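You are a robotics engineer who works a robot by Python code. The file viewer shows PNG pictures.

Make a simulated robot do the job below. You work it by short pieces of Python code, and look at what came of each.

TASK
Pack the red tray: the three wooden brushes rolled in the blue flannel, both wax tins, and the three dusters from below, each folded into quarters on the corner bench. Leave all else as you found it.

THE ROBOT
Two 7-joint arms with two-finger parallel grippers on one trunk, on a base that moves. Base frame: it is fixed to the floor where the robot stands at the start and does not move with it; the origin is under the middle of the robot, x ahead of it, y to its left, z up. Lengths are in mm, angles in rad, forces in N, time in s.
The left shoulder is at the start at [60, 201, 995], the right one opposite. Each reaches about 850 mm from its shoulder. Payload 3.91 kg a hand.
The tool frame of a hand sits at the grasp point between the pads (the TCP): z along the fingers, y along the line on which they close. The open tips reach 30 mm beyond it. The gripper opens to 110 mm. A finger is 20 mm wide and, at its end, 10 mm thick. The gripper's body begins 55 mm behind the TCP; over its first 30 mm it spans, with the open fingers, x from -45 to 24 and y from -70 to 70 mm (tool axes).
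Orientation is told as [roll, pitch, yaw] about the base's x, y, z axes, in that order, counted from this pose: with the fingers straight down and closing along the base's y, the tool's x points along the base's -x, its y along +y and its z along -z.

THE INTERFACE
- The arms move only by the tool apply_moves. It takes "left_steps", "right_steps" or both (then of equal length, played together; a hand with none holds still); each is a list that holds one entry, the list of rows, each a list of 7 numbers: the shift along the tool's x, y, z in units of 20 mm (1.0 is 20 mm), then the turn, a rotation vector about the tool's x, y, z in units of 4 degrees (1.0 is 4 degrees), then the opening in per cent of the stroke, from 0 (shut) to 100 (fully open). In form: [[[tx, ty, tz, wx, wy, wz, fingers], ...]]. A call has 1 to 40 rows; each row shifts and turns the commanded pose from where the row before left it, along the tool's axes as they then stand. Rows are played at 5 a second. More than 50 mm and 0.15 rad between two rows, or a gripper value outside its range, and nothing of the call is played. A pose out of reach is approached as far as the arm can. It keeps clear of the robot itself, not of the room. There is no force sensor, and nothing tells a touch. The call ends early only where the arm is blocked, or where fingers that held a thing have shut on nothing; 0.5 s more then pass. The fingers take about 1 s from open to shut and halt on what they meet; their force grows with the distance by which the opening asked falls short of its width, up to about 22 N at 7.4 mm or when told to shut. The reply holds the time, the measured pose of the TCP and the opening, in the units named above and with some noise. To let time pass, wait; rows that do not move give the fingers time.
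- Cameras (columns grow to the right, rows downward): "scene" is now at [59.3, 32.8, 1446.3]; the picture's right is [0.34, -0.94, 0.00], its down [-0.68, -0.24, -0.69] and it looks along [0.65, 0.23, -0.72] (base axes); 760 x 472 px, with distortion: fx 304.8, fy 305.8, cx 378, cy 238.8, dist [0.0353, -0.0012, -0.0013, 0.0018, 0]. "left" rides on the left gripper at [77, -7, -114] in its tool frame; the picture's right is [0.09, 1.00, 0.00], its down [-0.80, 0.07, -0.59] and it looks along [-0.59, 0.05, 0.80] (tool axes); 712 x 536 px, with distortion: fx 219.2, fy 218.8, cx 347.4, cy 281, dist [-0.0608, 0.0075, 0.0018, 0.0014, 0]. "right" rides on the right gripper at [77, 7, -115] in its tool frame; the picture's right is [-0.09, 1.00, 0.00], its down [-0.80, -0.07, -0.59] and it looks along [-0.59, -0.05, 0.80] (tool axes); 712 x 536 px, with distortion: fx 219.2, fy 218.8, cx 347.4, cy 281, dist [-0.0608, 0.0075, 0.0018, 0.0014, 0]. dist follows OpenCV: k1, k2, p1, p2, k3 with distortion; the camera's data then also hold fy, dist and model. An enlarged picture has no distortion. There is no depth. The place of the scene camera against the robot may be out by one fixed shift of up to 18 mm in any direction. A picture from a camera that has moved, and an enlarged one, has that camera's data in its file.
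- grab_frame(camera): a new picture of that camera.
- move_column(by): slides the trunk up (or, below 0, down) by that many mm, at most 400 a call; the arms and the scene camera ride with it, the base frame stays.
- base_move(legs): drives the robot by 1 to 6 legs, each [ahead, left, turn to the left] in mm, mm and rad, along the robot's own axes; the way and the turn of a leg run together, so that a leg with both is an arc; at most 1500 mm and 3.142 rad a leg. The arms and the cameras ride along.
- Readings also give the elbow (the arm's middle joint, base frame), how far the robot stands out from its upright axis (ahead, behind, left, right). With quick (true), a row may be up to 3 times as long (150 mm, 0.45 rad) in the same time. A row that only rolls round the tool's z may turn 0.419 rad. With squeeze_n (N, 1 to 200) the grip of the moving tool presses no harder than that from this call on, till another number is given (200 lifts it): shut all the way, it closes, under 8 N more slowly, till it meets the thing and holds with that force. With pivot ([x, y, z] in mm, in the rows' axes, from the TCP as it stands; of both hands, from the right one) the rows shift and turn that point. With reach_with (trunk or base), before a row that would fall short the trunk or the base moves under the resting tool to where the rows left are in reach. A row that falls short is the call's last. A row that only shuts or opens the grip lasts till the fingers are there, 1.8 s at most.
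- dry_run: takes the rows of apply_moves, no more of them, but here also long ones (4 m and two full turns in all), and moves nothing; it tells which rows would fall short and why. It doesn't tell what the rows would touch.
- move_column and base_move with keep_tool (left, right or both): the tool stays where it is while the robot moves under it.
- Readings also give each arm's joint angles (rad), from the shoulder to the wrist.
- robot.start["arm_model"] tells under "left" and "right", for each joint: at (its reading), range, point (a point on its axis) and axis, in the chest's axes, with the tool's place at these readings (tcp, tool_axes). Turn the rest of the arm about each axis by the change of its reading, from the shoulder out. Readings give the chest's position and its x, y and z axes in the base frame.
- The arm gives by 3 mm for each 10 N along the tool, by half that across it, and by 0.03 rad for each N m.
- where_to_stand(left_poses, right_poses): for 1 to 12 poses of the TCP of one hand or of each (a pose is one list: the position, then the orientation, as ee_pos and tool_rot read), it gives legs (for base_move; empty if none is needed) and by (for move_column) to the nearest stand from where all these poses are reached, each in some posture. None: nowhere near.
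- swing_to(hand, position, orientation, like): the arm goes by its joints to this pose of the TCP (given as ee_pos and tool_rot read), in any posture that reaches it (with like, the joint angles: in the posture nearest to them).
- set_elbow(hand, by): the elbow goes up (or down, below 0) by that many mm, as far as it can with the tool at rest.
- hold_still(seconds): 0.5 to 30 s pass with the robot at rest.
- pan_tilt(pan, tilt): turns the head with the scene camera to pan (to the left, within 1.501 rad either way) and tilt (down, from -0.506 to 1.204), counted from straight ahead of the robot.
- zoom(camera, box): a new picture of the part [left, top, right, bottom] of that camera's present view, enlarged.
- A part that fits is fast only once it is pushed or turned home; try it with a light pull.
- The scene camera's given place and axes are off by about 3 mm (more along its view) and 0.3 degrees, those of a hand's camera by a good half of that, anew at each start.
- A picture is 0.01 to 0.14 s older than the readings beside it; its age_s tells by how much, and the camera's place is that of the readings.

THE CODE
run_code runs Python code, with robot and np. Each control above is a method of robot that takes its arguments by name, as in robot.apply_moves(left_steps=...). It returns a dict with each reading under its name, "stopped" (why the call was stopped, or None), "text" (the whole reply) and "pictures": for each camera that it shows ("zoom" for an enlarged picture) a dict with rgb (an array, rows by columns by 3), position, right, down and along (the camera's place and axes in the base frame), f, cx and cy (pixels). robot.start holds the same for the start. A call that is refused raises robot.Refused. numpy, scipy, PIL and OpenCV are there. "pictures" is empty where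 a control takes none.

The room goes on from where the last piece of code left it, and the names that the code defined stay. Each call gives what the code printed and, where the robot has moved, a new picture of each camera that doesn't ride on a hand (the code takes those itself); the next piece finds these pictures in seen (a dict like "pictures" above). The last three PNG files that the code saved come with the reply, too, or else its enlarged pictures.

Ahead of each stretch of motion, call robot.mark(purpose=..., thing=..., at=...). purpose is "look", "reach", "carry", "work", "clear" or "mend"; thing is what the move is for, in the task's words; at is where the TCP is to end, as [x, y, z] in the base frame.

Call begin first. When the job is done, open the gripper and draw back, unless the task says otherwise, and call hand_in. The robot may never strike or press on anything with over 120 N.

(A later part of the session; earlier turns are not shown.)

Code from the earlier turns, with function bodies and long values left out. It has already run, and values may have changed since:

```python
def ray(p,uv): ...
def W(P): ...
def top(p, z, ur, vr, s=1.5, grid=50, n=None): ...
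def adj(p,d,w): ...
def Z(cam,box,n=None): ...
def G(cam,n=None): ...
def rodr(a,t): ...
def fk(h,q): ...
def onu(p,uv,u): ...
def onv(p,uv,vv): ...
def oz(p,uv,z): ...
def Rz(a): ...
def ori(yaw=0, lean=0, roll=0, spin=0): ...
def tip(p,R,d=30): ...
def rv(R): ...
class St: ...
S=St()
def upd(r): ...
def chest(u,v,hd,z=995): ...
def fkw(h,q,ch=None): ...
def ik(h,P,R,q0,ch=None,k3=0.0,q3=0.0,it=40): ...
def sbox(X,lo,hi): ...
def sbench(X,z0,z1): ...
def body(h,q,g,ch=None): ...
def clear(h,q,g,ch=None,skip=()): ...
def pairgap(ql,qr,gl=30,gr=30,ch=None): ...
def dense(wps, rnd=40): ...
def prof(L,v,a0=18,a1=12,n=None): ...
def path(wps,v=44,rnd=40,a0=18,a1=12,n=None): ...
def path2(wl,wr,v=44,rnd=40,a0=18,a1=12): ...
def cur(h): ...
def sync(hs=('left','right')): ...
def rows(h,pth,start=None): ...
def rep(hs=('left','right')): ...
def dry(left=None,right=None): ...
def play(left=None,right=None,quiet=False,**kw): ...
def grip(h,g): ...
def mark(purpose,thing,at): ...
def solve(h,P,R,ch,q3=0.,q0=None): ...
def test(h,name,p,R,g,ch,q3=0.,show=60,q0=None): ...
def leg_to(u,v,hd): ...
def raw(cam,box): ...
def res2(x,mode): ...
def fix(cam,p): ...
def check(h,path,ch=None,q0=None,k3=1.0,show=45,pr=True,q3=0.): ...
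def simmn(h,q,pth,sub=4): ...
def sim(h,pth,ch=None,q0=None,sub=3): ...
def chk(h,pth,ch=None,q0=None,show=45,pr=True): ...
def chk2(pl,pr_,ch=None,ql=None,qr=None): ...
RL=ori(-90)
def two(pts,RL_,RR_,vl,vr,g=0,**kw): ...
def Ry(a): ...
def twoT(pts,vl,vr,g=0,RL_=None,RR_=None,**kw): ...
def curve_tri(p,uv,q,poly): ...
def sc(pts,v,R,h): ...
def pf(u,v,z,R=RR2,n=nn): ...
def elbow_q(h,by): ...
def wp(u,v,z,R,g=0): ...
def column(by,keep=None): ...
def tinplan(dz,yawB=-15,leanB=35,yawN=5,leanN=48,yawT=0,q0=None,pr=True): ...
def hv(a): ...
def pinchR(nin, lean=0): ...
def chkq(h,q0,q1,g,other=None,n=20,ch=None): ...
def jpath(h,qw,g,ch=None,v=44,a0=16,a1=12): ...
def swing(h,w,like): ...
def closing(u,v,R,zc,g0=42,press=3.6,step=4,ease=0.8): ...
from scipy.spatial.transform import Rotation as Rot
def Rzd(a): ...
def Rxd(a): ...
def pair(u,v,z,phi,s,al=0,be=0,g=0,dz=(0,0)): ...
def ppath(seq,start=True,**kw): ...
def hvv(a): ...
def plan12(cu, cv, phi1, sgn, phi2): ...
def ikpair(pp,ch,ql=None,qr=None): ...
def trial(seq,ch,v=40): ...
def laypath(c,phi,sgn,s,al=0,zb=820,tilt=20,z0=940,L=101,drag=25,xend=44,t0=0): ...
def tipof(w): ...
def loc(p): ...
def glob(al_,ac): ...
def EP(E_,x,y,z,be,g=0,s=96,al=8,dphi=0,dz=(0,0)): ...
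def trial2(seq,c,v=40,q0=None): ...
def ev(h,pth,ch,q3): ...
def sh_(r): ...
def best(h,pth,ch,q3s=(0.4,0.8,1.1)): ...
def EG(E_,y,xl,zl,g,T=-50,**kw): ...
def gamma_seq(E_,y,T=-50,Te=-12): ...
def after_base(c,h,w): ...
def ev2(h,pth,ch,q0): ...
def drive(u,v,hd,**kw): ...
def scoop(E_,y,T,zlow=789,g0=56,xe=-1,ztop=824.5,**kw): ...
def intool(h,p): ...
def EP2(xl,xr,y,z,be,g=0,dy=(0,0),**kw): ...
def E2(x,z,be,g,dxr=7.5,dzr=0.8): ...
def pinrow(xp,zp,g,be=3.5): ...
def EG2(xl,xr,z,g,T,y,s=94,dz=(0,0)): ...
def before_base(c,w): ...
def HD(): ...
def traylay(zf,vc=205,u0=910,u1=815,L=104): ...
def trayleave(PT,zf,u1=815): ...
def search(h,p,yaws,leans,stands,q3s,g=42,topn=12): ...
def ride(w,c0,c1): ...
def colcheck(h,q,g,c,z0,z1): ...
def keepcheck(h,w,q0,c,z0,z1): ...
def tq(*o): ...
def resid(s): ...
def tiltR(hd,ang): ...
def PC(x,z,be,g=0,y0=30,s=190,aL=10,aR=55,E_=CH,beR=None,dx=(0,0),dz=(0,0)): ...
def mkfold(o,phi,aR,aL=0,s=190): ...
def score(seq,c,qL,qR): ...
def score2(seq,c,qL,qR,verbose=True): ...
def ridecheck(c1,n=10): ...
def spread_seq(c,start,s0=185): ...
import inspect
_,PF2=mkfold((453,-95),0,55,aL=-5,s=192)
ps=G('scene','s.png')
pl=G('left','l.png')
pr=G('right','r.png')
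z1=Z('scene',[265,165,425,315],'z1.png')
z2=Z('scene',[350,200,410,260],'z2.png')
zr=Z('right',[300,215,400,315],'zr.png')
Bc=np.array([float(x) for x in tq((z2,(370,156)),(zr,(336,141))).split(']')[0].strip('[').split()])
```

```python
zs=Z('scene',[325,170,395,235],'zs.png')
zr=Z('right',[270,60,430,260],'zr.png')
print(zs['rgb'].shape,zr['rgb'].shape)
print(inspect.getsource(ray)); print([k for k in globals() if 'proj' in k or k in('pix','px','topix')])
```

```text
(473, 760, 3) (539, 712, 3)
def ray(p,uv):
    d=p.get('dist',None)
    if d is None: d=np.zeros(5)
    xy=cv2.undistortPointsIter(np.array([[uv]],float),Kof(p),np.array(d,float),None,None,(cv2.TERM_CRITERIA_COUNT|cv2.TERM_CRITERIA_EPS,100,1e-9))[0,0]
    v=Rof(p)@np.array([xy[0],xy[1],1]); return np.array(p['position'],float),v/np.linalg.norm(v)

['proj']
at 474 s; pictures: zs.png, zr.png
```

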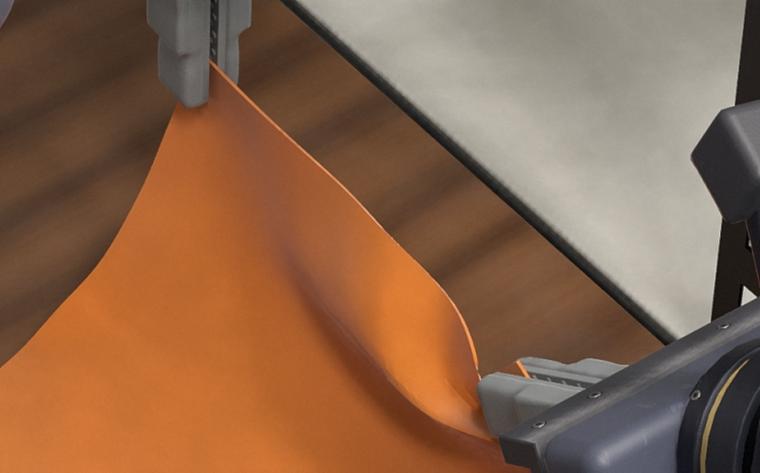

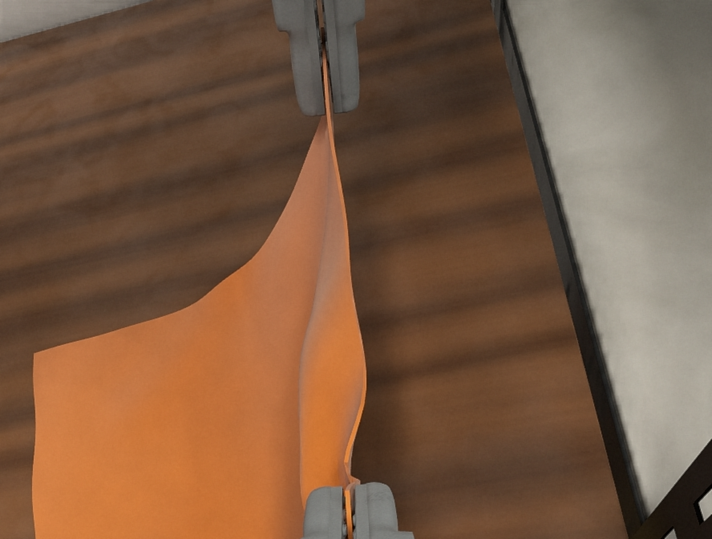

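```python
cs=[(211,62),(260,112),(325,170),(385,228),(440,287),(465,325),(478,365),(480,380)]
cr=np.array([(324,55),(329,100),(335,150),(345,210),(350,270),(358,320),(365,365),(364,400),(355,435),(347,462),(350,476),(357,482)],float)
crd=np.concatenate([np.linspace(cr[i],cr[i+1],20) for i in range(len(cr)-1)])
pts=[]
for c_ in cs:
    o,v=ray(zs,c_); best=None
    for q_ in crd:
        o2,v2=ray(zr,q_); n=np.cross(v,v2); dd=abs((o2-o)@n)/np.linalg.norm(n)
        if best is None or dd<best[0]:
            tt=np.linalg.lstsq(np.c_[v,-v2],o2-o,rcond=None)[0]; best=(dd,W(o+v*tt[0]),q_)
    print(c_,best); pts.append(best[1])
pts=np.array(pts); print(np.linalg.norm(np.diff(pts,axis=0),axis=1).sum())
```

```text
(211, 62) (np.float64(0.167357198527094), array([ 633.9, -258.4,  919.4]), array([324.3,  57.4]))
(260, 112) (np.float64(0.28903863986218337), array([ 603.4, -259.1,  916.7]), array([331.2, 118.4]))
(325, 170) (np.float64(0.22745533589067424), array([ 565.7, -261.1,  915.6]), array([342.4, 194.2]))
(385, 228) (np.float64(0.05343488793370845), array([ 530.9, -261.8,  914.1]), array([350.8, 275.3]))
(440, 287) (np.float64(0.3308550158992602), array([ 501.5, -263.4,  908. ]), array([364.3, 360.3]))
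(465, 325) (np.float64(0.22162684663181512), array([ 484.1, -260.8,  905.6]), array([360.7, 412.9]))
(478, 365) (np.float64(0.04290282456815943), array([ 469.6, -255.2,  902.1]), array([347.2, 462.7]))
(480, 380) (np.float64(0.02956128919462585), array([ 468.6, -255.2,  895.2]), array([351.1, 476.9]))
174.03306044105082
at 474 s; pictures: none, as the robot has not moved
```

```python
def HP(L,R_,beL,beR,aL=-5,aR=55,g=0,phi=0):
    A=Rzd(phi-90)
    return wp(*L,A@Ry(beL)@Rxd(-aL)@RL,g),wp(*R_,A@Ry(beR)@Rxd(aR)@RL,g)
for aR in (55,65,75,85):
    seq=[HP((649,-293,898),(458,-270,902),-20,-5,aR=55),HP((646,-225,920),(446,-225,918),-5,-5,aR=(55+aR)/2),HP((642,-122,835),(436,-124,840),-15,-15,aR=aR)]
    a,b=ppath(seq,v=25,rnd=15)
    print('aR',aR,len(a)); print(chk2(a,b))
```

```text
aR 55 16
left n 16 err 0 q [0.67, 1.06, 1.0, 1.42, -1.24, 1.06, -1.91] margin 0.40(j6) minq6 1.06 dq 0.12 elbow [ 518.9  224.  1134.2] 
    [('fing/bench', 12, 15), ('body/rack', 43, 0)]
right n 16 err 0 q [-0.65, 1.05, 0.05, 2.15, 0.45, -0.93, 2.39] margin 0.41(j7) minq6 0.35 dq 0.06 elbow [ 194.9 -187.5 1262.3] 
    [('fing/bench', 17, 15)]
   pair (143, 'fore', 'cam', 0)
(np.float64(42.76370766511059), np.float64(0.03369582323241048))
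aR 65 16
left n 16 err 0 q [0.67, 1.06, 1.0, 1.42, -1.24, 1.06, -1.91] margin 0.40(j6) minq6 1.06 dq 0.12 elbow [ 518.9  224.  1134.2] 
    [('fing/bench', 12, 15), ('body/rack', 43, 0)]
right n 16 err 0 q [-0.48, 1.16, 0.15, 2.19, 0.22, -1.21, 2.39] margin 0.41(j7) minq6 0.35 dq 0.08 elbow [ 214.7 -229.  1219.2] 
    [('fing/bench', 15, 15)]
   pair (143, 'fore', 'cam', 0)
(np.float64(42.76370766511059), np.float64(0.03369582323241048))
aR 75 16
left n 16 err 0 q [0.67, 1.06, 1.0, 1.42, -1.24, 1.06, -1.91] margin 0.40(j6) minq6 1.06 dq 0.12 elbow [ 518.9  224.  1134.2] 
    [('fing/bench', 12, 15), ('body/rack', 43, 0)]
right n 16 err 0 q [-0.34, 1.29, 0.18, 2.18, -0.02, -1.44, 2.35] margin 0.41(j7) minq6 0.35 dq 0.10 elbow [ 227.4 -263.2 1169. ] 
    [('fing/bench', 14, 15)]
   pair (143, 'fore', 'cam', 0)
(np.float64(42.76370766511059), np.float64(0.03369582323241048))
aR 85 16
left n 16 err 0 q [0.67, 1.06, 1.0, 1.42, -1.24, 1.06, -1.91] margin 0.40(j6) minq6 1.06 dq 0.12 elbow [ 518.9  224.  1134.2] 
    [('fing/bench', 12, 15), ('body/rack', 43, 0)]
right n 16 err 0 q [-0.22, 1.41, 0.18, 2.13, -0.27, -1.61, 2.3] margin 0.40(j6) minq6 0.36 dq 0.11 elbow [ 231.  -290.1 1118.9] 
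    [('fing/bench', 12, 15)]
   pair (143, 'fore', 'cam', 0)
(np.float64(42.76370766511059), np.float64(0.03369582323241048))
at 474 s; pictures: none, as the robot has not moved
```

```python
seq=[HP((650,-293,897),(458,-270,903),-20,-5,aR=65)]
a,b=ppath(seq,v=18)
print(len(a),chk2(a,b))
mark('work','orange duster (square it up on the bench)',a[-1][0])
play(left=a,right=b)
ps=G('scene','s.png'); pl=G('left'); pr=G('right','r.png')
z1=Z('scene',[265,165,425,315])
top(z1,821.5,(380,700),(-320,-20),s=2.2,n='t.png')
```

```text
left n 9 err 0 q [0.22, 1.25, 1.01, 0.82, -1.2, 1.21, -1.98] margin 0.39(j6) minq6 1.21 dq 0.06 elbow [ 504.1   72.8 1117.7] 
    [('body/rack', 43, 0)]
right n 9 err 0 q [0.04, 0.83, 0.28, 2.07, -0.2, -0.65, 2.52] margin 0.40(j7) minq6 0.38 dq 0.04 elbow [  84.9 -350.6 1254.5] 
    []
   pair (146, 'fore', 'cam', 0)
9 (np.float64(42.61032170313598), np.float64(0.030605609465946045))
  left at [ 647.3 -283.   925.5] off [-0.1 -0.3  0.4] rot off [-0.  -0.1  0.1] gap 1.9 q [0.22, 1.25, 1.02, 0.83, -1.22, 1.22, -1.97] elbow [ 503.8   75.9 1118. ]
  right at [ 431.4 -268.3  915.4] off [ 0.5  0.6 -0.2] rot off [0.2 0.  0.1] gap 1.9 q [0.05, 0.83, 0.29, 2.08, -0.2, -0.65, 2.51] elbow [  81.9 -350.4 1254. ]
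  t 476.8 chest [  24.7   68.2 1043.2] hd -38.5 stopped None
at 477 s; pictures: scene, s.png, r.png, t.png
```

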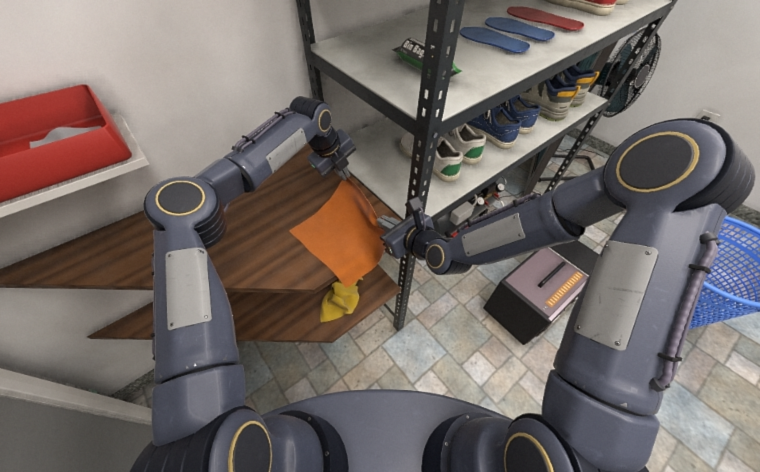

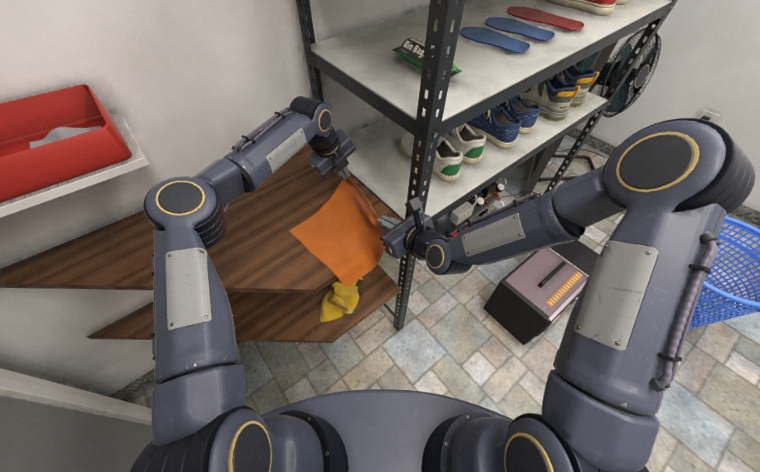

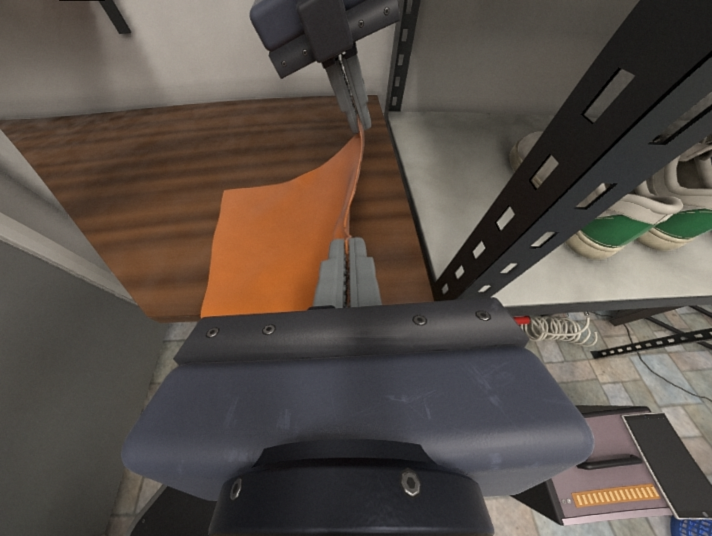

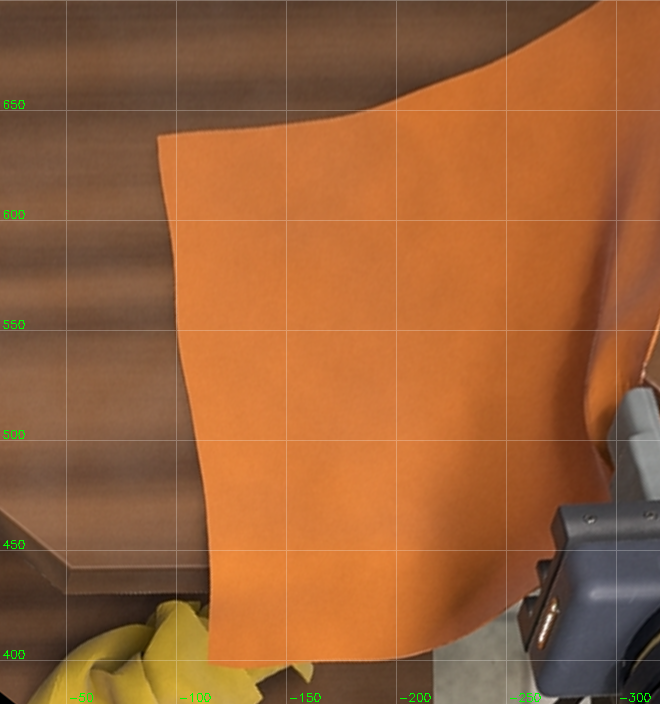

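```python
Fc=np.array([638,-92.]);Nc=np.array([400,-116.])
e_=(Fc-Nc)/np.linalg.norm(Fc-Nc); d_=np.array([e_[1],-e_[0]]); ph=np.degrees(np.arctan2(e_[1],e_[0])); print(ph)
def FP(xl,zl,xr,zr_,beL,beR,aR,yl=12,s=200,g=0,aL=-5):
    L=Fc-yl*e_+xl*d_; R_=Fc-(yl+s)*e_+xr*d_
    return HP((*L,zl),(*R_,zr_),beL,beR,aL=aL,aR=aR,g=g,phi=ph)
seq=[FP(150,915,140,920,-12,-8,72,s=195,yl=10),FP(100,908,93,914,-8,-12,80,s=199)]
a,b=ppath(seq,v=24,rnd=20)
print(len(a),chk2(a,b))
for x,y in zip(a,b): print(np.round(tipof(x)),np.round(tipof(y)))
end=FP(22,835,14,839,-15,-35,85,s=202)
a2,b2=ppath([seq[-1],end],start=False,v=18); print(chk2(a+a2,b+b2))
```

```text
5.75826016436676
left n 6 err 0 q [0.35, 1.08, 0.97, 1.1, -1.2, 1.36, -1.8] margin 0.65(j6) minq6 1.25 dq 0.07 elbow [ 508.2  131.2 1157.8] 
    []
right n 6 err 0 q [0.1, 0.99, 0.32, 2.21, -0.45, -1.07, 2.37] margin 0.44(j4) minq6 0.68 dq 0.13 elbow [ 108.4 -372.1 1208.5] 
    []
   pair (149, 'body', 'fing', 0)
6 (np.float64(55.577865576067154), np.float64(0.020447920623143875))
[ 648. -279.  902.] [ 455. -265.  908.]
[ 646. -261.  908.] [ 452. -259.  914.]
[ 643. -243.  913.] [ 448. -249.  918.]
[ 640. -223.  912.] [ 444. -234.  918.]
[ 638. -203.  909.] [ 440. -215.  915.]
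[ 636. -193.  908.] [ 437. -206.  914.]
left n 14 err 0 q [0.69, 1.03, 0.99, 1.5, -1.28, 1.03, -1.73] margin 0.65(j6) minq6 1.03 dq 0.07 elbow [ 515.2  231.1 1144.2] 
    [('fing/bench', 12, 13)]
right n 14 err 0 q [-0.11, 1.4, 0.19, 2.15, -0.43, -1.55, 1.9] margin 0.44(j4) minq6 0.68 dq 0.13 elbow [ 213.9 -320.7 1108.7] 
    [('fing/bench', 19, 13)]
   pair (149, 'body', 'fing', 0)
(np.float64(55.577865576067154), np.float64(0.03486121702676594))
at 477 s; pictures: none, as the robot has not moved
```

```python
mark('work','orange duster (first fold)',end[0][0])
play(left=a,right=b)
ps=G('scene','s.png'); pl=G('left'); pr=G('right','r.png')
z1=Z('scene',[255,165,415,315],'z1.png')
```

```text
left at [ 632.6 -188.   938.1] off [-0.5  0.8  0.5] rot off [-0.   0.1  0.1] gap 1.9 q [0.34, 1.07, 0.96, 1.11, -1.19, 1.35, -1.79] elbow [ 505.8  134.3 1162. ]
  right at [ 408.6 -206.1  919.4] off [0.7 1.5 0.3] rot off [ 0.1  0.1 -0.2] gap 1.9 q [0.08, 0.98, 0.31, 2.22, -0.44, -1.08, 2.38] elbow [ 108.9 -367.2 1212. ]
  t 478.9 chest [  24.7   68.4 1042.7] hd -38.5 stopped None
at 479 s; pictures: scene, s.png, r.png, z1.png
```

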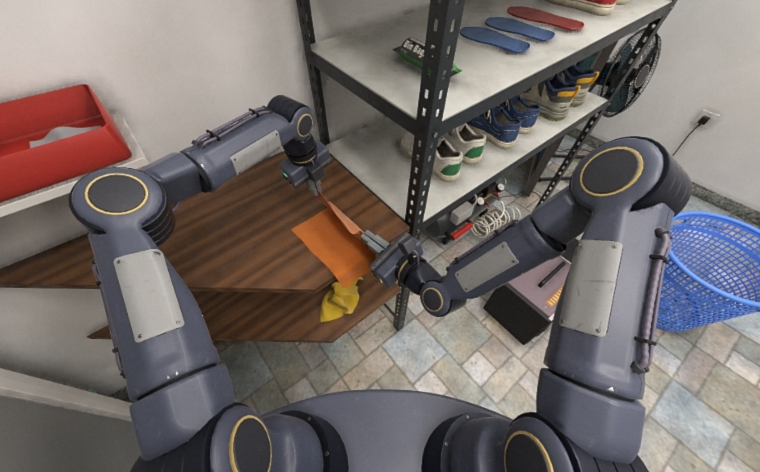

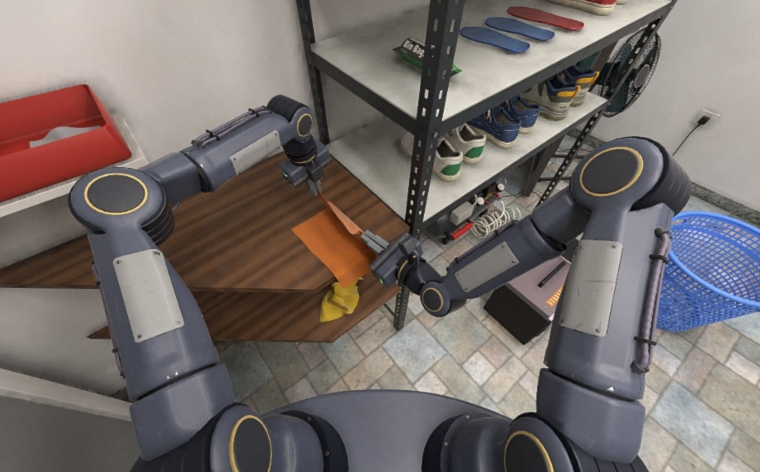

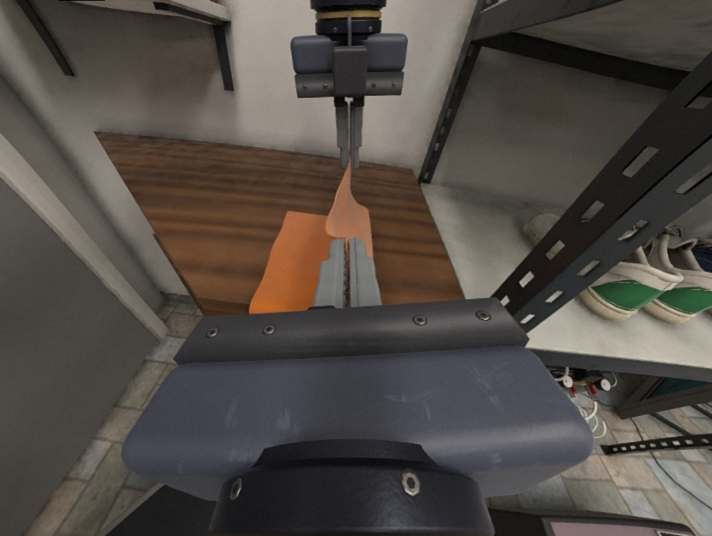

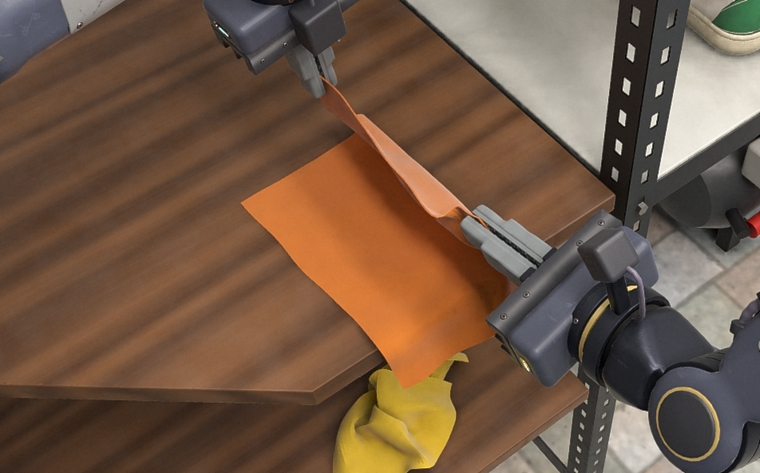

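```python
zs=Z('scene',[305,185,385,255],'zs.png')
zr=Z('right',[280,130,410,270],'zr.png')
zl=Z('left',[230,150,450,320],'zl.png')
print(oz(z1,(241,203),821.5),oz(z1,(403,389),821.5),oz(z1,(403,389),800),oz(z1,(383,350),821.5))
```

```text
[637.  -98.2 821.5] [ 400.9 -107.5  821.5] [ 411.6 -112.4  800. ] [ 438.5 -114.3  821.5]
at 479 s; pictures: zs.png, zr.png, zl.png
```

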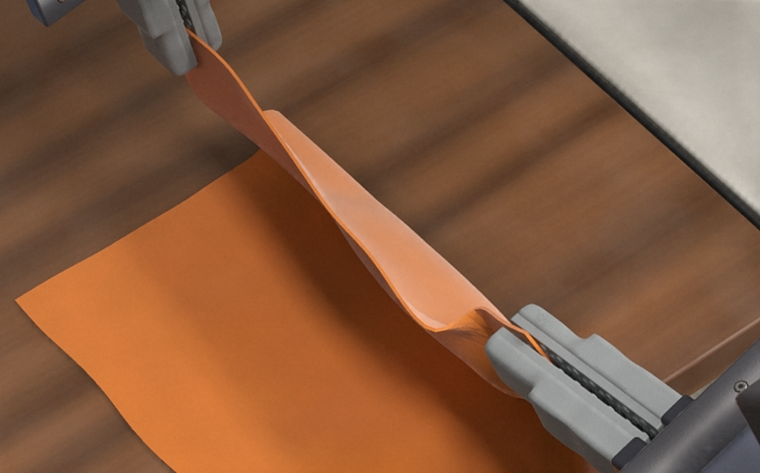

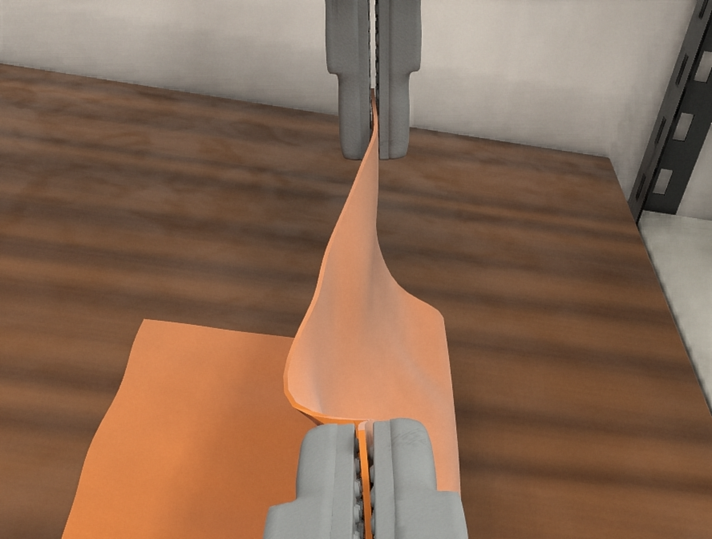

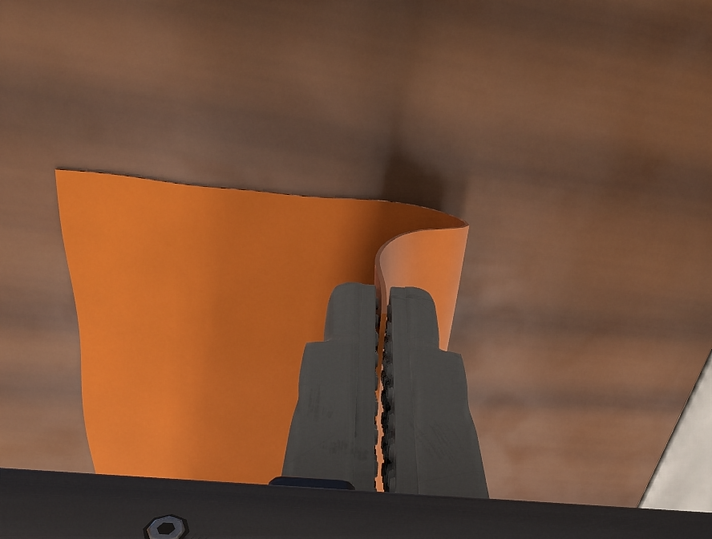

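```python
Fc=np.array([637,-98.]);Nc=np.array([402,-116.5])
e_=(Fc-Nc)/np.linalg.norm(Fc-Nc); d_=np.array([e_[1],-e_[0]]); ph=np.degrees(np.arctan2(e_[1],e_[0])); print(ph)
mid=FP(62,873,55,878,-12,-24,84,s=207,yl=10)
end=FP(23,836,15,837,-16,-36,86,s=210,yl=9)
a,b=ppath([mid,end],v=18,rnd=20)
print(len(a),chk2(a,b))
play(left=a,right=b)
ps=G('scene'); 
z1=Z('scene',[265,185,385,305],'z1.png')
zr=Z('right',[200,110,500,330],'zr.png')
zl=Z('left',[230,150,500,340],'zl.png')
```

```text
4.501235516358194
left n 9 err 0 q [0.68, 1.03, 0.98, 1.49, -1.26, 1.01, -1.77] margin 0.70(j6) minq6 1.01 dq 0.05 elbow [ 515.6  228.6 1143.5] 
    [('fing/bench', 13, 8)]
right n 9 err 0 q [-0.11, 1.42, 0.17, 2.16, -0.45, -1.6, 1.89] margin 0.41(j6) minq6 1.15 dq 0.07 elbow [ 215.7 -319.6 1102.9] 
    [('fing/bench', 25, 8)]
   pair (161, 'body', 'fing', 0)
9 (np.float64(76.10746241063657), np.float64(0.02968105954003837))
  left at [ 626.  -113.1  864.3] off [-0.5  0.6 -0.4] rot off [ 0.2  0.1 -0. ] gap 1.9 q [0.68, 1.03, 0.99, 1.49, -1.27, 1.02, -1.76] elbow [ 515.5  230.4 1143. ]
  right at [ 390.5 -130.5  838.6] off [ 0.6  0.8 -0.1] rot off [-0.   0.2 -0. ] gap 1.9 q [-0.11, 1.42, 0.16, 2.16, -0.44, -1.6, 1.89] elbow [ 215.9 -317.1 1105. ]
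  t 482.1 chest [  24.9   69.  1043.7] hd -38.5 stopped None
at 482 s; pictures: scene, z1.png, zr.png, zl.png
```

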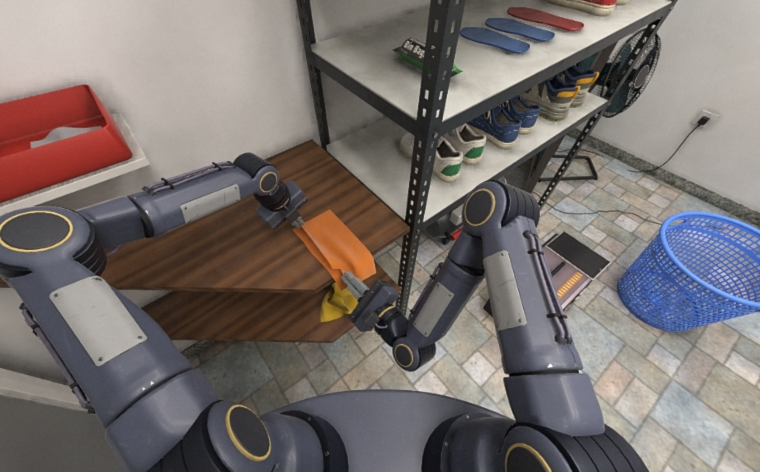

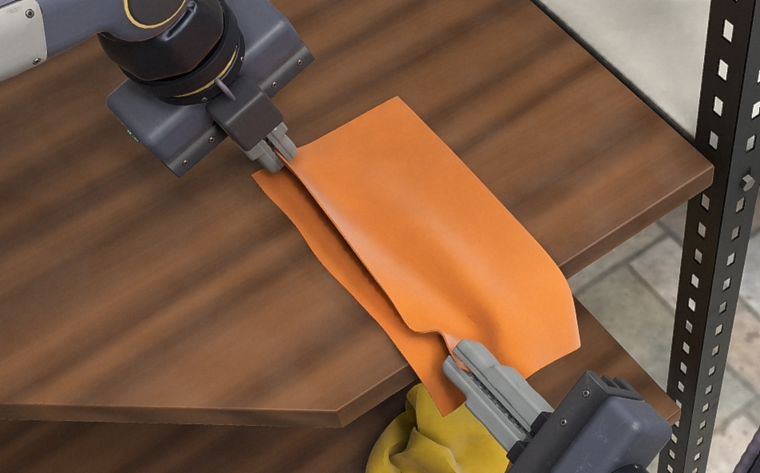

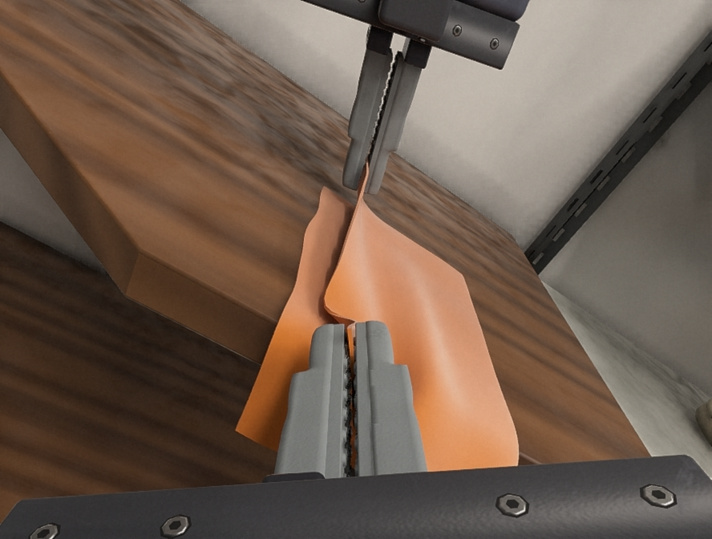

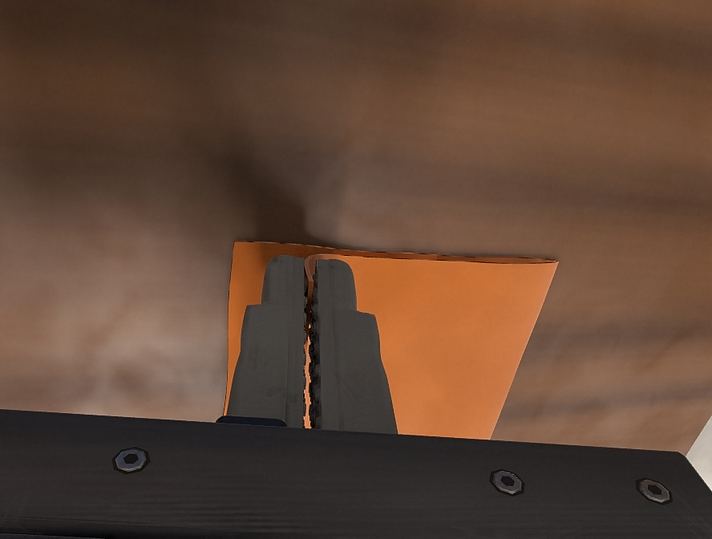

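```python
print('F',tq((z1,(251,175)),(zr,(325,186)),(zl,(234,241))))
print('N',tq((z1,(444,417)),(zr,(235,431))))
print('crease far',tq((z1,(398,96)),(zr,(463,274)),(zl,(558,262))))
print('bulge',tq((z1,(412,330)),(zr,(325,303))))
print('crease near',oz(z1,(580,346),805))
def curve(pa,cs,pb,cr):
    cr=np.array(cr,float); crd=np.concatenate([np.linspace(cr[i],cr[i+1],20) for i in range(len(cr)-1)]); pts=[]
    for c_ in cs:
        o,v=ray(pa,c_); best=None
        for q_ in crd:
            o2,v2=ray(pb,q_); n=np.cross(v,v2); dd=abs((o2-o)@n)/np.linalg.norm(n)
            if best is None or dd<best[0]:
                tt=np.linalg.lstsq(np.c_[v,-v2],o2-o,rcond=None)[0]; best=(dd,W(o+v*tt[0]),q_)
        print(c_,round(best[0],1),best[1],'x',round((best[1][:2]-Fc)@d_,1)); pts.append(best[1])
    return np.array(pts)
p_=curve(z1,[(285,163),(320,205),(350,245),(380,288),(405,322)],zr,[(366,165),(358,205),(345,245),(333,280),(325,300)])
p_=curve(z1,[(290,220),(320,260),(360,302),(400,352)],zr,[(325,186),(318,212),(305,232),(298,280),(282,312),(262,360)])
```

```text
F [ 636.2 -101.   820.7] [0.5 1.5 1.3]
N [ 417.3 -110.3  782. ] [0.2 0.2]
crease far [ 636.1 -220.7  821.3] [0.8 0.5 1.2]
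bulge [ 457.6 -119.   827.7] [0.7 0.7]
crease near [ 394.3 -202.4  805. ]
(285, 163) 0.6 [ 605.3 -116.9  851.8] x 16.4
(320, 205) 0.0 [ 559.8 -117.1  852.3] x 13.0
(350, 245) 0.0 [ 569.4 -133.3  783.3] x 29.8
(380, 288) 0.8 [ 464.6 -107.   877.1] x -4.5
(405, 322) 1.2 [ 432.  -104.4  882.9] x -9.8
(290, 220) 0.0 [ 592.9 -104.7  811.4] x 3.2
(320, 260) 0.0 [ 547.1 -102.6  816.9] x -2.5
(360, 302) 0.0 [ 488.  -101.   839.2] x -8.7
(400, 352) 0.1 [ 456.4 -106.8  814.3] x -5.4
at 482 s; pictures: none, as the robot has not moved
```

```python
def rel(g,dz,back=0): 
    l,r=FP(23-g/2*0.96,836+dz+g/2*0.1,15-g*0.15,837,-16,-36,86,s=210+back,yl=9,g=g); return l,r
rows=[rel(10,0),rel(18,1),rel(26,2),rel(32,4),rel(34,8,6)]
Lh=HP((598,-160,850),(0,0,0),0,0,aL=0,g=60,phi=2)[0]
m1=rel(36,26,30); Rh=FP(0,0,12,845,-16,-36,86,s=275,yl=9,g=40)[1]
a,b=ppath([rows[-1],m1,(Lh,Rh)],start=False,v=20,rnd=15,a0=12)
a=[x[0] for x in rows]+a; b=[x[1] for x in rows]+b
print(len(a),chk2(a,b))
for x,y in zip(a,b): print(np.round(tipof(x)),round(x[2]),np.round(tipof(y)),round(y[2]))
```

```text
left n 12 err 0 q [0.38, 1.13, 0.92, 1.21, -1.18, 1.39, -1.81] margin 0.62(j6) minq6 1.01 dq 0.07 elbow [ 514.9  135.6 1140.4] 
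    [('fing/bench', 12, 0)]
right n 12 err 0 q [-0.07, 1.45, 0.08, 2.34, -0.55, -1.8, 1.83] margin 0.21(j6) minq6 1.60 dq 0.03 elbow [ 211.8 -328.3 1090.5] 
    [('fing/bench', 25, 0)]
   pair (171, 'body', 'fing', 0)
12 (np.float64(76.60006928191649), np.float64(0.03786095316695258))
[ 629. -117.  836.] 10 [ 420. -129.  837.] 10
[ 629. -113.  838.] 18 [ 420. -127.  837.] 18
[ 629. -109.  839.] 26 [ 420. -126.  837.] 26
[ 629. -106.  842.] 32 [ 419. -125.  837.] 32
[ 629. -105.  846.] 34 [ 413. -126.  837.] 34
[ 628. -105.  857.] 35 [ 408. -126.  837.] 34
[ 625. -111.  862.] 39 [ 398. -127.  837.] 35
[ 619. -122.  859.] 43 [ 388. -127.  838.] 36
[ 613. -132.  857.] 48 [ 379. -129.  839.] 37
[ 607. -143.  854.] 53 [ 370. -130.  842.] 38
[ 601. -154.  851.] 57 [ 360. -131.  844.] 39
[ 598. -160.  850.] 60 [ 355. -132.  845.] 40
at 482 s; pictures: none, as the robot has not moved
```

```python
Lh=HP((603,-155,872),(0,0,0),0,0,aL=0,g=60,phi=2)[0]
m1=rel(36,36,30); Rh=FP(0,0,12,850,-16,-36,82,s=265,yl=9,g=40)[1]
a,b=ppath([rows[-1],m1,(Lh,Rh)],start=False,v=20,rnd=15,a0=12)
a=[x[0] for x in rows]+a; b=[x[1] for x in rows]+b
print(len(a),chk2(a,b))
mark('clear','orange duster',a[-1][0])
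play(left=a,right=b)
ps=G('scene'); 
z1=Z('scene',[265,185,385,305],'z1.png')
zr=Z('right',[200,110,500,330],'zr.png')
zl=Z('left',[200,130,500,340],'zl.png')
```

```text
left n 12 err 0 q [0.38, 1.09, 0.94, 1.2, -1.16, 1.43, -1.83] margin 0.58(j6) minq6 1.01 dq 0.08 elbow [ 512.4  140.4 1150.6] 
    [('fing/bench', 12, 0)]
right n 12 err 0 q [-0.09, 1.4, 0.16, 2.35, -0.41, -1.74, 1.82] margin 0.26(j6) minq6 1.60 dq 0.04 elbow [ 210.4 -325.7 1106.7] 
    [('fing/bench', 25, 0)]
   pair (171, 'body', 'fing', 0)
12 (np.float64(76.60006928191649), np.float64(0.03405473509790631))
Traceback (most recent call last):
  File "code257", line 7, in <module>
    play(left=a,right=b)
    ~~~~^^^^^^^^^^^^^^^^
TypeError: 'list' object is not callable
at 482 s; pictures: none, as the robot has not moved
```

```python
relrows=rows
import dis,types,builtins,gc
for o_ in gc.get_objects():
    if isinstance(o_,types.FunctionType) and o_.__name__=='rows': print('found',o_)
dis.dis(play)
def gl(code):
    s=set(i.argval for i in dis.get_instructions(code) if i.opname=='LOAD_GLOBAL')
    for c in code.co_consts:
        if isinstance(c,types.CodeType): s|=gl(c)
    return s
used={}
for k,f in list(globals().items()):
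    if isinstance(f,types.FunctionType) and f.__globals__ is globals():
        for n_ in gl(f.__code__):
            if not hasattr(builtins,n_) and not callable(globals().get(n_)) and not isinstance(globals().get(n_),types.ModuleType): used.setdefault(n_,[]).append(k)
print(used)
```

```text
OAD_CONST               6 (40)
                CALL                     3
                GET_ITER
        L9:     EXTENDED_ARG             1
                FOR_ITER               257 (to L17)
                STORE_FAST               8 (i)

 132            LOAD_GLOBAL             11 (upd + NULL)
                LOAD_GLOBAL             12 (robot)
                LOAD_ATTR               14 (apply_moves)
                PUSH_NULL
                LOAD_CONST              13 (())
                BUILD_MAP                0
                LOAD_FAST                6 (ps)
                LOAD_ATTR               17 (items + NULL|self)
                CALL                     0
                GET_ITER
                LOAD_FAST_AND_CLEAR      4 (h)
                LOAD_FAST_AND_CLEAR      5 (p)
                SWAP                     3
       L10:     BUILD_MAP                0
                SWAP                     2
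                GET_ITER
       L11:     FOR_ITER                26 (to L12)
                UNPACK_SEQUENCE          2
                STORE_FAST_STORE_FAST   69 (h, p)
                LOAD_FAST                4 (h)
                LOAD_CONST               7 ('_steps')
                BINARY_OP                0 (+)
                LOAD_GLOBAL             19 (rows + NULL)
                LOAD_FAST_LOAD_FAST     69 (h, p)
                LOAD_FAST_LOAD_FAST    136 (i, i)
                LOAD_CONST               6 (40)
                BINARY_OP                0 (+)
                BINARY_SLICE
                CALL                     2
                BUILD_LIST               1
                MAP_ADD                  2
                JUMP_BACKWARD           28 (to L11)
       L12:     END_FOR
                POP_TOP
       L13:     SWAP                     3
                STORE_FAST               5 (p)
                STORE_FAST               4 (h)
                DICT_MERGE               1
                LOAD_FAST                3 (kw)
                DICT_MERGE               1
                CALL_FUNCTION_EX         1
                CALL                     1
                STORE_FAST               9 (r)

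 133            LOAD_FAST                6 (ps)
                LOAD_ATTR               17 (items + NULL|self)
                CALL                     0
                GET_ITER
       L14:     FOR_ITER                81 (to L15)
                UNPACK_SEQUENCE          2
                STORE_FAST_STORE_FAST   69 (h, p)
                LOAD_FAST                5 (p)
                LOAD_GLOBAL             21 (min + NULL)
                LOAD_FAST                8 (i)
                LOAD_CONST               8 (39)
                BINARY_OP                0 (+)
                LOAD_FAST                7 (n)
                LOAD_CONST               9 (1)
                BINARY_OP               10 (-)
                CALL                     2
                BINARY_SUBSCR
                UNPACK_SEQUENCE          3
                LOAD_GLOBAL             22 (S)
                LOAD_ATTR               24 (cP)
                LOAD_FAST                4 (h)
                STORE_SUBSCR
                LOAD_GLOBAL             22 (S)
                LOAD_ATTR               26 (cR)
                LOAD_FAST                4 (h)
                STORE_SUBSCR
                LOAD_GLOBAL             22 (S)
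                LOAD_ATTR               28 (cg)
                LOAD_FAST                4 (h)
                STORE_SUBSCR
                JUMP_BACKWARD           83 (to L14)
       L15:     END_FOR
                POP_TOP

 134            LOAD_FAST                9 (r)
                LOAD_CONST              10 ('stopped')
                BINARY_SUBSCR
                TO_BOOL
                POP_JUMP_IF_TRUE        11 (to L16)
                LOAD_CONST              11 ('short')
                LOAD_FAST                9 (r)
                LOAD_CONST              12 ('text')
                BINARY_SUBSCR
                CONTAINS_OP              0
                POP_JUMP_IF_TRUE         2 (to L16)
                JUMP_BACKWARD          213 (to L9)

 135   L16:     LOAD_GLOBAL             31 (print + NULL)
                LOAD_FAST                9 (r)
                LOAD_CONST              12 ('text')
                BINARY_SUBSCR
                CALL                     1
                POP_TOP
                LOAD_GLOBAL             33 (rep + NULL)
                LOAD_FAST                6 (ps)
                CALL                     1
                POP_TOP
                LOAD_GLOBAL             35 (sync + NULL)
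                LOAD_FAST                6 (ps)
                CALL                     1
                POP_TOP
                LOAD_GLOBAL             37 (RuntimeError + NULL)
                LOAD_CONST              10 ('stopped')
                CALL                     1
                RAISE_VARARGS            1

 131   L17:     END_FOR
                POP_TOP

 136            LOAD_FAST                2 (quiet)
                TO_BOOL
                POP_JUMP_IF_TRUE        11 (to L18)
                LOAD_GLOBAL             33 (rep + NULL)
                LOAD_FAST                6 (ps)
                CALL                     1
                POP_TOP

 137   L18:     LOAD_FAST_CHECK          9 (r)
                RETURN_VALUE

  --   L19:     SWAP                     2
                POP_TOP

 129            SWAP                     3
                STORE_FAST               5 (p)
                STORE_FAST               4 (h)
                RERAISE                  0

  --   L20:     SWAP                     2
                POP_TOP

 132            SWAP                     3
                STORE_FAST               5 (p)
                STORE_FAST               4 (h)
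                RERAISE                  0
ExceptionTable:
  L1 to L3 -> L19 [3]
  L4 to L6 -> L19 [3]
  L10 to L13 -> L20 [10]

Disassembly of <code object <genexpr> at 0x7f529ed3f630, file "<string>", line 129>:
 129           RETURN_GENERATOR
               POP_TOP
       L1:     RESUME                   0
               LOAD_FAST                0 (.0)
               GET_ITER
       L2:     FOR_ITER                16 (to L3)
               STORE_FAST               1 (p)
               LOAD_GLOBAL              1 (len + NULL)
               LOAD_FAST                1 (p)
               CALL                     1
               YIELD_VALUE              0
               RESUME                   5
               POP_TOP
               JUMP_BACKWARD           18 (to L2)
       L3:     END_FOR
               POP_TOP
               RETURN_CONST             0 (None)

  --   L4:     CALL_INTRINSIC_1         3 (INTRINSIC_STOPITERATION_ERROR)
               RERAISE                  1
ExceptionTable:
  L1 to L4 -> L4 [0] lasti
{'robot': ['Z', 'G', 'dry', 'play', 'mark', 'raw', 'column', 'swing', 'drive'], 'Rw': ['W', 'B', 'upd', 'swing'], 'R00': ['Rtool', 'rpy_of', 'ori'], 'CAL': ['fix'], 'MD': ['fk', 'ik', 'check', 'chk'], 'D': ['ori', 'chest', 'rep', 'leg_to', 'Ry', 'tinplan', 'hv'], 'HEAD': ['upd'], 'S': ['upd', 'fkw', 'check', 'cur', 'sync', 'rep', 'play', 'leg_to', 'chk', 'sim', 'chk2', 'elbow_q', 'column', 'tinplan', 'swing', 'ikpair', 'trial2', 'ev', 'after_base', 'ev2', 'intool', 'before_base', 'HD', 'keepcheck', 'score2', 'ridecheck', 'spread_seq'], 'CN': ['sbench'], 'ENV': ['clear'], 'rows': ['dry', 'play'], 'TH': ['leg_to'], 'pairs2': ['res2'], 'zs': ['res2'], 'ra': ['res2'], 'known2': ['res2'], 'known': ['res2'], 'RL': ['twoT', 'pair', 'PC', 'HP'], 'RR': ['twoT', 'pair'],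 'g': ['sc', 'pf'], 'ZB': ['tinplan'], 'cB': ['tinplan'], 'e': ['loc', 'glob'], 'phi': ['loc', 'glob'], 'cc': ['loc', 'glob'], 'RNG': ['ev', 'ev2', 'search', 'keepcheck'], 'FR': ['EP2', 'EG2'], 'y2': ['E2'], 'sG': ['traylay', 'PT'], 'pb': ['score', 'score2'], 'pa': ['score', 'score2'], 'tL': ['score'], 'e_': ['FP'], 'ph': ['FP'], 'd_': ['FP', 'curve'], 'Fc': ['FP', 'curve']}
at 482 s; pictures: none, as the robot has not moved
```

```python
print([o_ for o_ in gc.get_objects() if isinstance(o_,types.FunctionType) and o_.__name__=='rows'])
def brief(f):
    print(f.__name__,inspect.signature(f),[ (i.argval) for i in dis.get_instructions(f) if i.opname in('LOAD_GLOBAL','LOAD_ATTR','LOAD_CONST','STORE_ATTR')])
for f in (cur,sync,dry,rep,upd): brief(f)
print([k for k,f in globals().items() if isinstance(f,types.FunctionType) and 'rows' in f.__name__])
print(S.cP,S.cg,S.P)
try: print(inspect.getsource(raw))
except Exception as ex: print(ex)
```

```text
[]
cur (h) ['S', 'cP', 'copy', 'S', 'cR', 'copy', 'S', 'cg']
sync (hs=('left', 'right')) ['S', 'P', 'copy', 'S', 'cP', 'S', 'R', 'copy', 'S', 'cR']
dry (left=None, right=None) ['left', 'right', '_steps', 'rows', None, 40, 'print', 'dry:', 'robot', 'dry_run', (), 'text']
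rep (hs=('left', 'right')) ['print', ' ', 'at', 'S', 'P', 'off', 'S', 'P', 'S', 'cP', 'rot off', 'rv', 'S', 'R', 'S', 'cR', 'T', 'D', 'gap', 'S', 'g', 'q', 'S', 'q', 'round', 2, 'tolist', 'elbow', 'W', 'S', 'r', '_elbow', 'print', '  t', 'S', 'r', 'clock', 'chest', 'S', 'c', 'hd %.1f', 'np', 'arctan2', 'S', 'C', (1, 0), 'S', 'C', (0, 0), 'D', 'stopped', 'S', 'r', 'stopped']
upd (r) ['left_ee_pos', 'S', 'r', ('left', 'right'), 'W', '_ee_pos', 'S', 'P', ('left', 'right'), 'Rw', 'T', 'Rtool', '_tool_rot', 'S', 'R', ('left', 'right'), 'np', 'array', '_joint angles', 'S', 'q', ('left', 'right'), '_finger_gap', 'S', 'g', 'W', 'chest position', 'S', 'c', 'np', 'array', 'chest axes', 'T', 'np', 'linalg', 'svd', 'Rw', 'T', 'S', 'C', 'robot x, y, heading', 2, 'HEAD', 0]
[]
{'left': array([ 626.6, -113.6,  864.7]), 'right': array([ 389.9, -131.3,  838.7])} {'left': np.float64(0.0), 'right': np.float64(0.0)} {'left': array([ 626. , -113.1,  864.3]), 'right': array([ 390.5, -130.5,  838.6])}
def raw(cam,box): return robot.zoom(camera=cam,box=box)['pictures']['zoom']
at 482 s; pictures: none, as the robot has not moved
```

```python
def rows(h,pl_):
    P0,R0=S.cP[h],S.cR[h]; out=[]
    for P_,R_,g_ in pl_:
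        out.append([float(x) for x in (*(R0.T@(P_-P0)/20),*(np.degrees(Rot.from_matrix(R0.T@R_).as_rotvec())/4),min(100,max(0,g_/1.1)))])
        P0,R0=P_,R_
    return out
_BK={k:f for k,f in globals().items() if isinstance(f,types.FunctionType)}
print(sorted(_BK))
print(np.round(rows('left',a),2)); print(np.round(rows('right',b),2))
dry(left=a,right=b)
```

```text
['B', 'E2', 'EG', 'EG2', 'EP', 'EP2', 'FP', 'G', 'HD', 'HP', 'Kof', 'PC', 'PF', 'PF2', 'PP', 'PT', 'Rof', 'Rtool', 'Rxd', 'Ry', 'Rz', 'Rzd', 'W', 'Z', 'adj', 'after_base', 'before_base', 'body', 'brief', 'check', 'chest', 'chk', 'chk2', 'chkq', 'clear', 'closing', 'colcheck', 'column', 'cur', 'curve', 'curve_tri', 'dense', 'draw_fingers', 'drive', 'dry', 'elbow_q', 'ev', 'ev2', 'f', 'fix', 'fk', 'fkw', 'gamma_seq', 'gl', 'glob', 'grip', 'hv', 'hvv', 'ik', 'ikpair', 'intool', 'jpath', 'keepcheck', 'laypath', 'least_squares', 'leg_to', 'loc', 'mark', 'mkfold', 'onu', 'onv', 'onz', 'ori', 'oz', 'pair', 'pairgap', 'path', 'path2', 'pf', 'pinchR', 'pinrow', 'plan12', 'play', 'ppath', 'prof', 'proj', 'raw', 'ray', 'rel', 'rep', 'res2', 'resid', 'ride', 'ridecheck', 'rodr', 'rows', 'rpy_of', 'rv', 'save', 'sbench', 'sbox', 'sc', 'scoop', 'score', 'score2', 'search', 'sh_', 'sim', 'simmn', 'solve', 'spread_seq', 'swing', 'sync', 't', 'test', 'tiltR', 'tinplan', 'tip', 'tipof', 'top', 'tp', 'tq', 'traylay', 'trayleave', 'tri', 'trial', 'trial2', 'two', 'twoT', 'upd', 'wp']
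[[ 0.  -0.2 -0.1  0.  -0.   0.   9.1]
 [ 0.  -0.2 -0.1  0.   0.   0.  16.4]
 [ 0.  -0.2 -0.1  0.   0.   0.  23.6]
 [ 0.  -0.1 -0.1  0.   0.   0.  29.1]
 [ 0.   0.  -0.2  0.   0.   0.  30.9]
 [ 0.1  0.1 -0.6 -0.   0.  -0.  31.7]
 [-0.   0.3 -0.7  0.2 -0.1  0.1 33.6]
 [-0.3  0.5  0.   0.8 -0.2  0.1 38.1]
 [-0.3  0.6  0.1  0.8 -0.3  0.2 42.7]
 [-0.3  0.6  0.1  0.8 -0.3  0.2 47.2]
 [-0.3  0.6  0.1  0.8 -0.3  0.2 51.8]
 [-0.1  0.4  0.   0.5 -0.2  0.1 54.5]]
[[ 0.  -0.1 -0.  -0.   0.  -0.   9.1]
 [ 0.  -0.1 -0.   0.   0.   0.  16.4]
 [ 0.  -0.1 -0.   0.   0.   0.  23.6]
 [ 0.  -0.  -0.   0.   0.   0.  29.1]
 [-0.  -0.  -0.3  0.   0.   0.  30.9]
 [-0.  -0.  -0.3  0.  -0.   0.  31.3]
 [-0.  -0.  -0.4 -0.  -0.   0.  31.9]
 [ 0.   0.  -0.4 -0.  -0.1  0.  32.6]
 [ 0.1  0.1 -0.4 -0.  -0.2 -0.  33.6]
 [ 0.1  0.1 -0.4  0.  -0.3  0.  34.6]
 [ 0.1  0.1 -0.4 -0.  -0.3 -0.  35.7]
 [ 0.1  0.1 -0.2  0.  -0.2  0.  36.4]]
dry: right hand would fall short: row 10, 11, 12 (row 10: the arm would meet the robot's body; short by 4.0 mm and 0.017 rad; the last pose is in reach with the trunk moved by -50.0 mm; with reach_with the robot looks for a place from which the rows are in reach)
at 482 s; pictures: scene
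```

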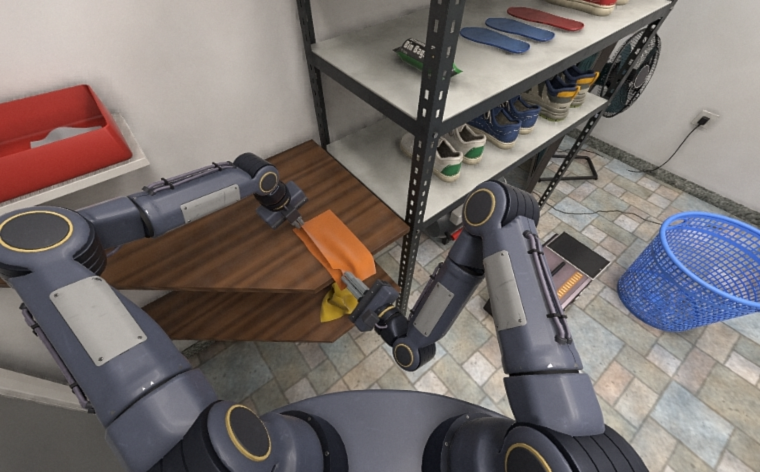

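```python
m1=(rel(36,36,30)[0],FP(0,0,10,842,-16,-36,78,s=238,yl=9,g=36)[1]); Rh=FP(0,0,16,862,-16,-30,62,s=256,yl=9,g=40)[1]
a,b=ppath([relrows[-1],m1,(Lh,Rh)],start=False,v=20,rnd=15,a0=12)
a=[x[0] for x in relrows]+a; b=[x[1] for x in relrows]+b
print(len(a),chk2(a,b)); dry(left=a,right=b)
```

```text
left n 13 err 0 q [0.38, 1.09, 0.94, 1.2, -1.16, 1.43, -1.83] margin 0.58(j6) minq6 1.01 dq 0.07 elbow [ 512.4  140.4 1150.6] 
    [('fing/bench', 12, 0)]
right n 13 err 0 q [-0.13, 1.21, 0.49, 2.4, 0.24, -1.49, 1.79] margin 0.25(j4) minq6 1.49 dq 0.11 elbow [ 189.1 -322.5 1170.6] 
    [('fing/bench', 25, 0)]
   pair (171, 'body', 'fing', 0)
13 (np.float64(76.60006928191649), np.float64(0.025213129143243508))
dry: every row is in reach
at 482 s; pictures: scene
```

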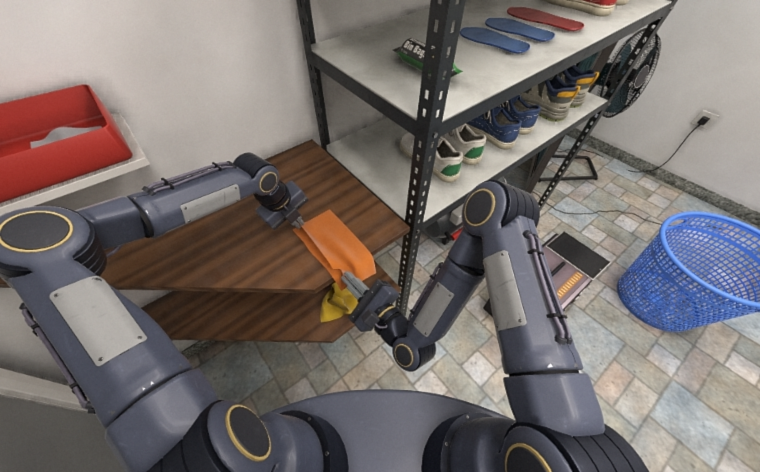

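```python
mark('clear','orange duster',a[-1][0])
play(left=a,right=b)
ps=G('scene'); 
z1=Z('scene',[265,185,385,305],'z1.png')
zr=Z('right',[200,110,500,330],'zr.png')
zl=Z('left',[200,130,500,340],'zl.png')
```

```text
left at [ 602.3 -154.3  902.2] off [-0.7  0.7  0.2] rot off [-0.2  0.3  0.2] gap 60.0 q [0.38, 1.08, 0.93, 1.21, -1.15, 1.43, -1.83] elbow [ 511.   143.2 1153. ]
  right at [ 347.6 -128.7  874.4] off [0.4 1.1 0.2] rot off [ 0.1  0.1 -0. ] gap 40.7 q [-0.13, 1.21, 0.5, 2.4, 0.24, -1.49, 1.78] elbow [ 187.4 -323.2 1169. ]
  t 485.4 chest [  24.8   68.7 1042.7] hd -38.5 stopped None
at 485 s; pictures: scene, z1.png, zr.png, zl.png
```

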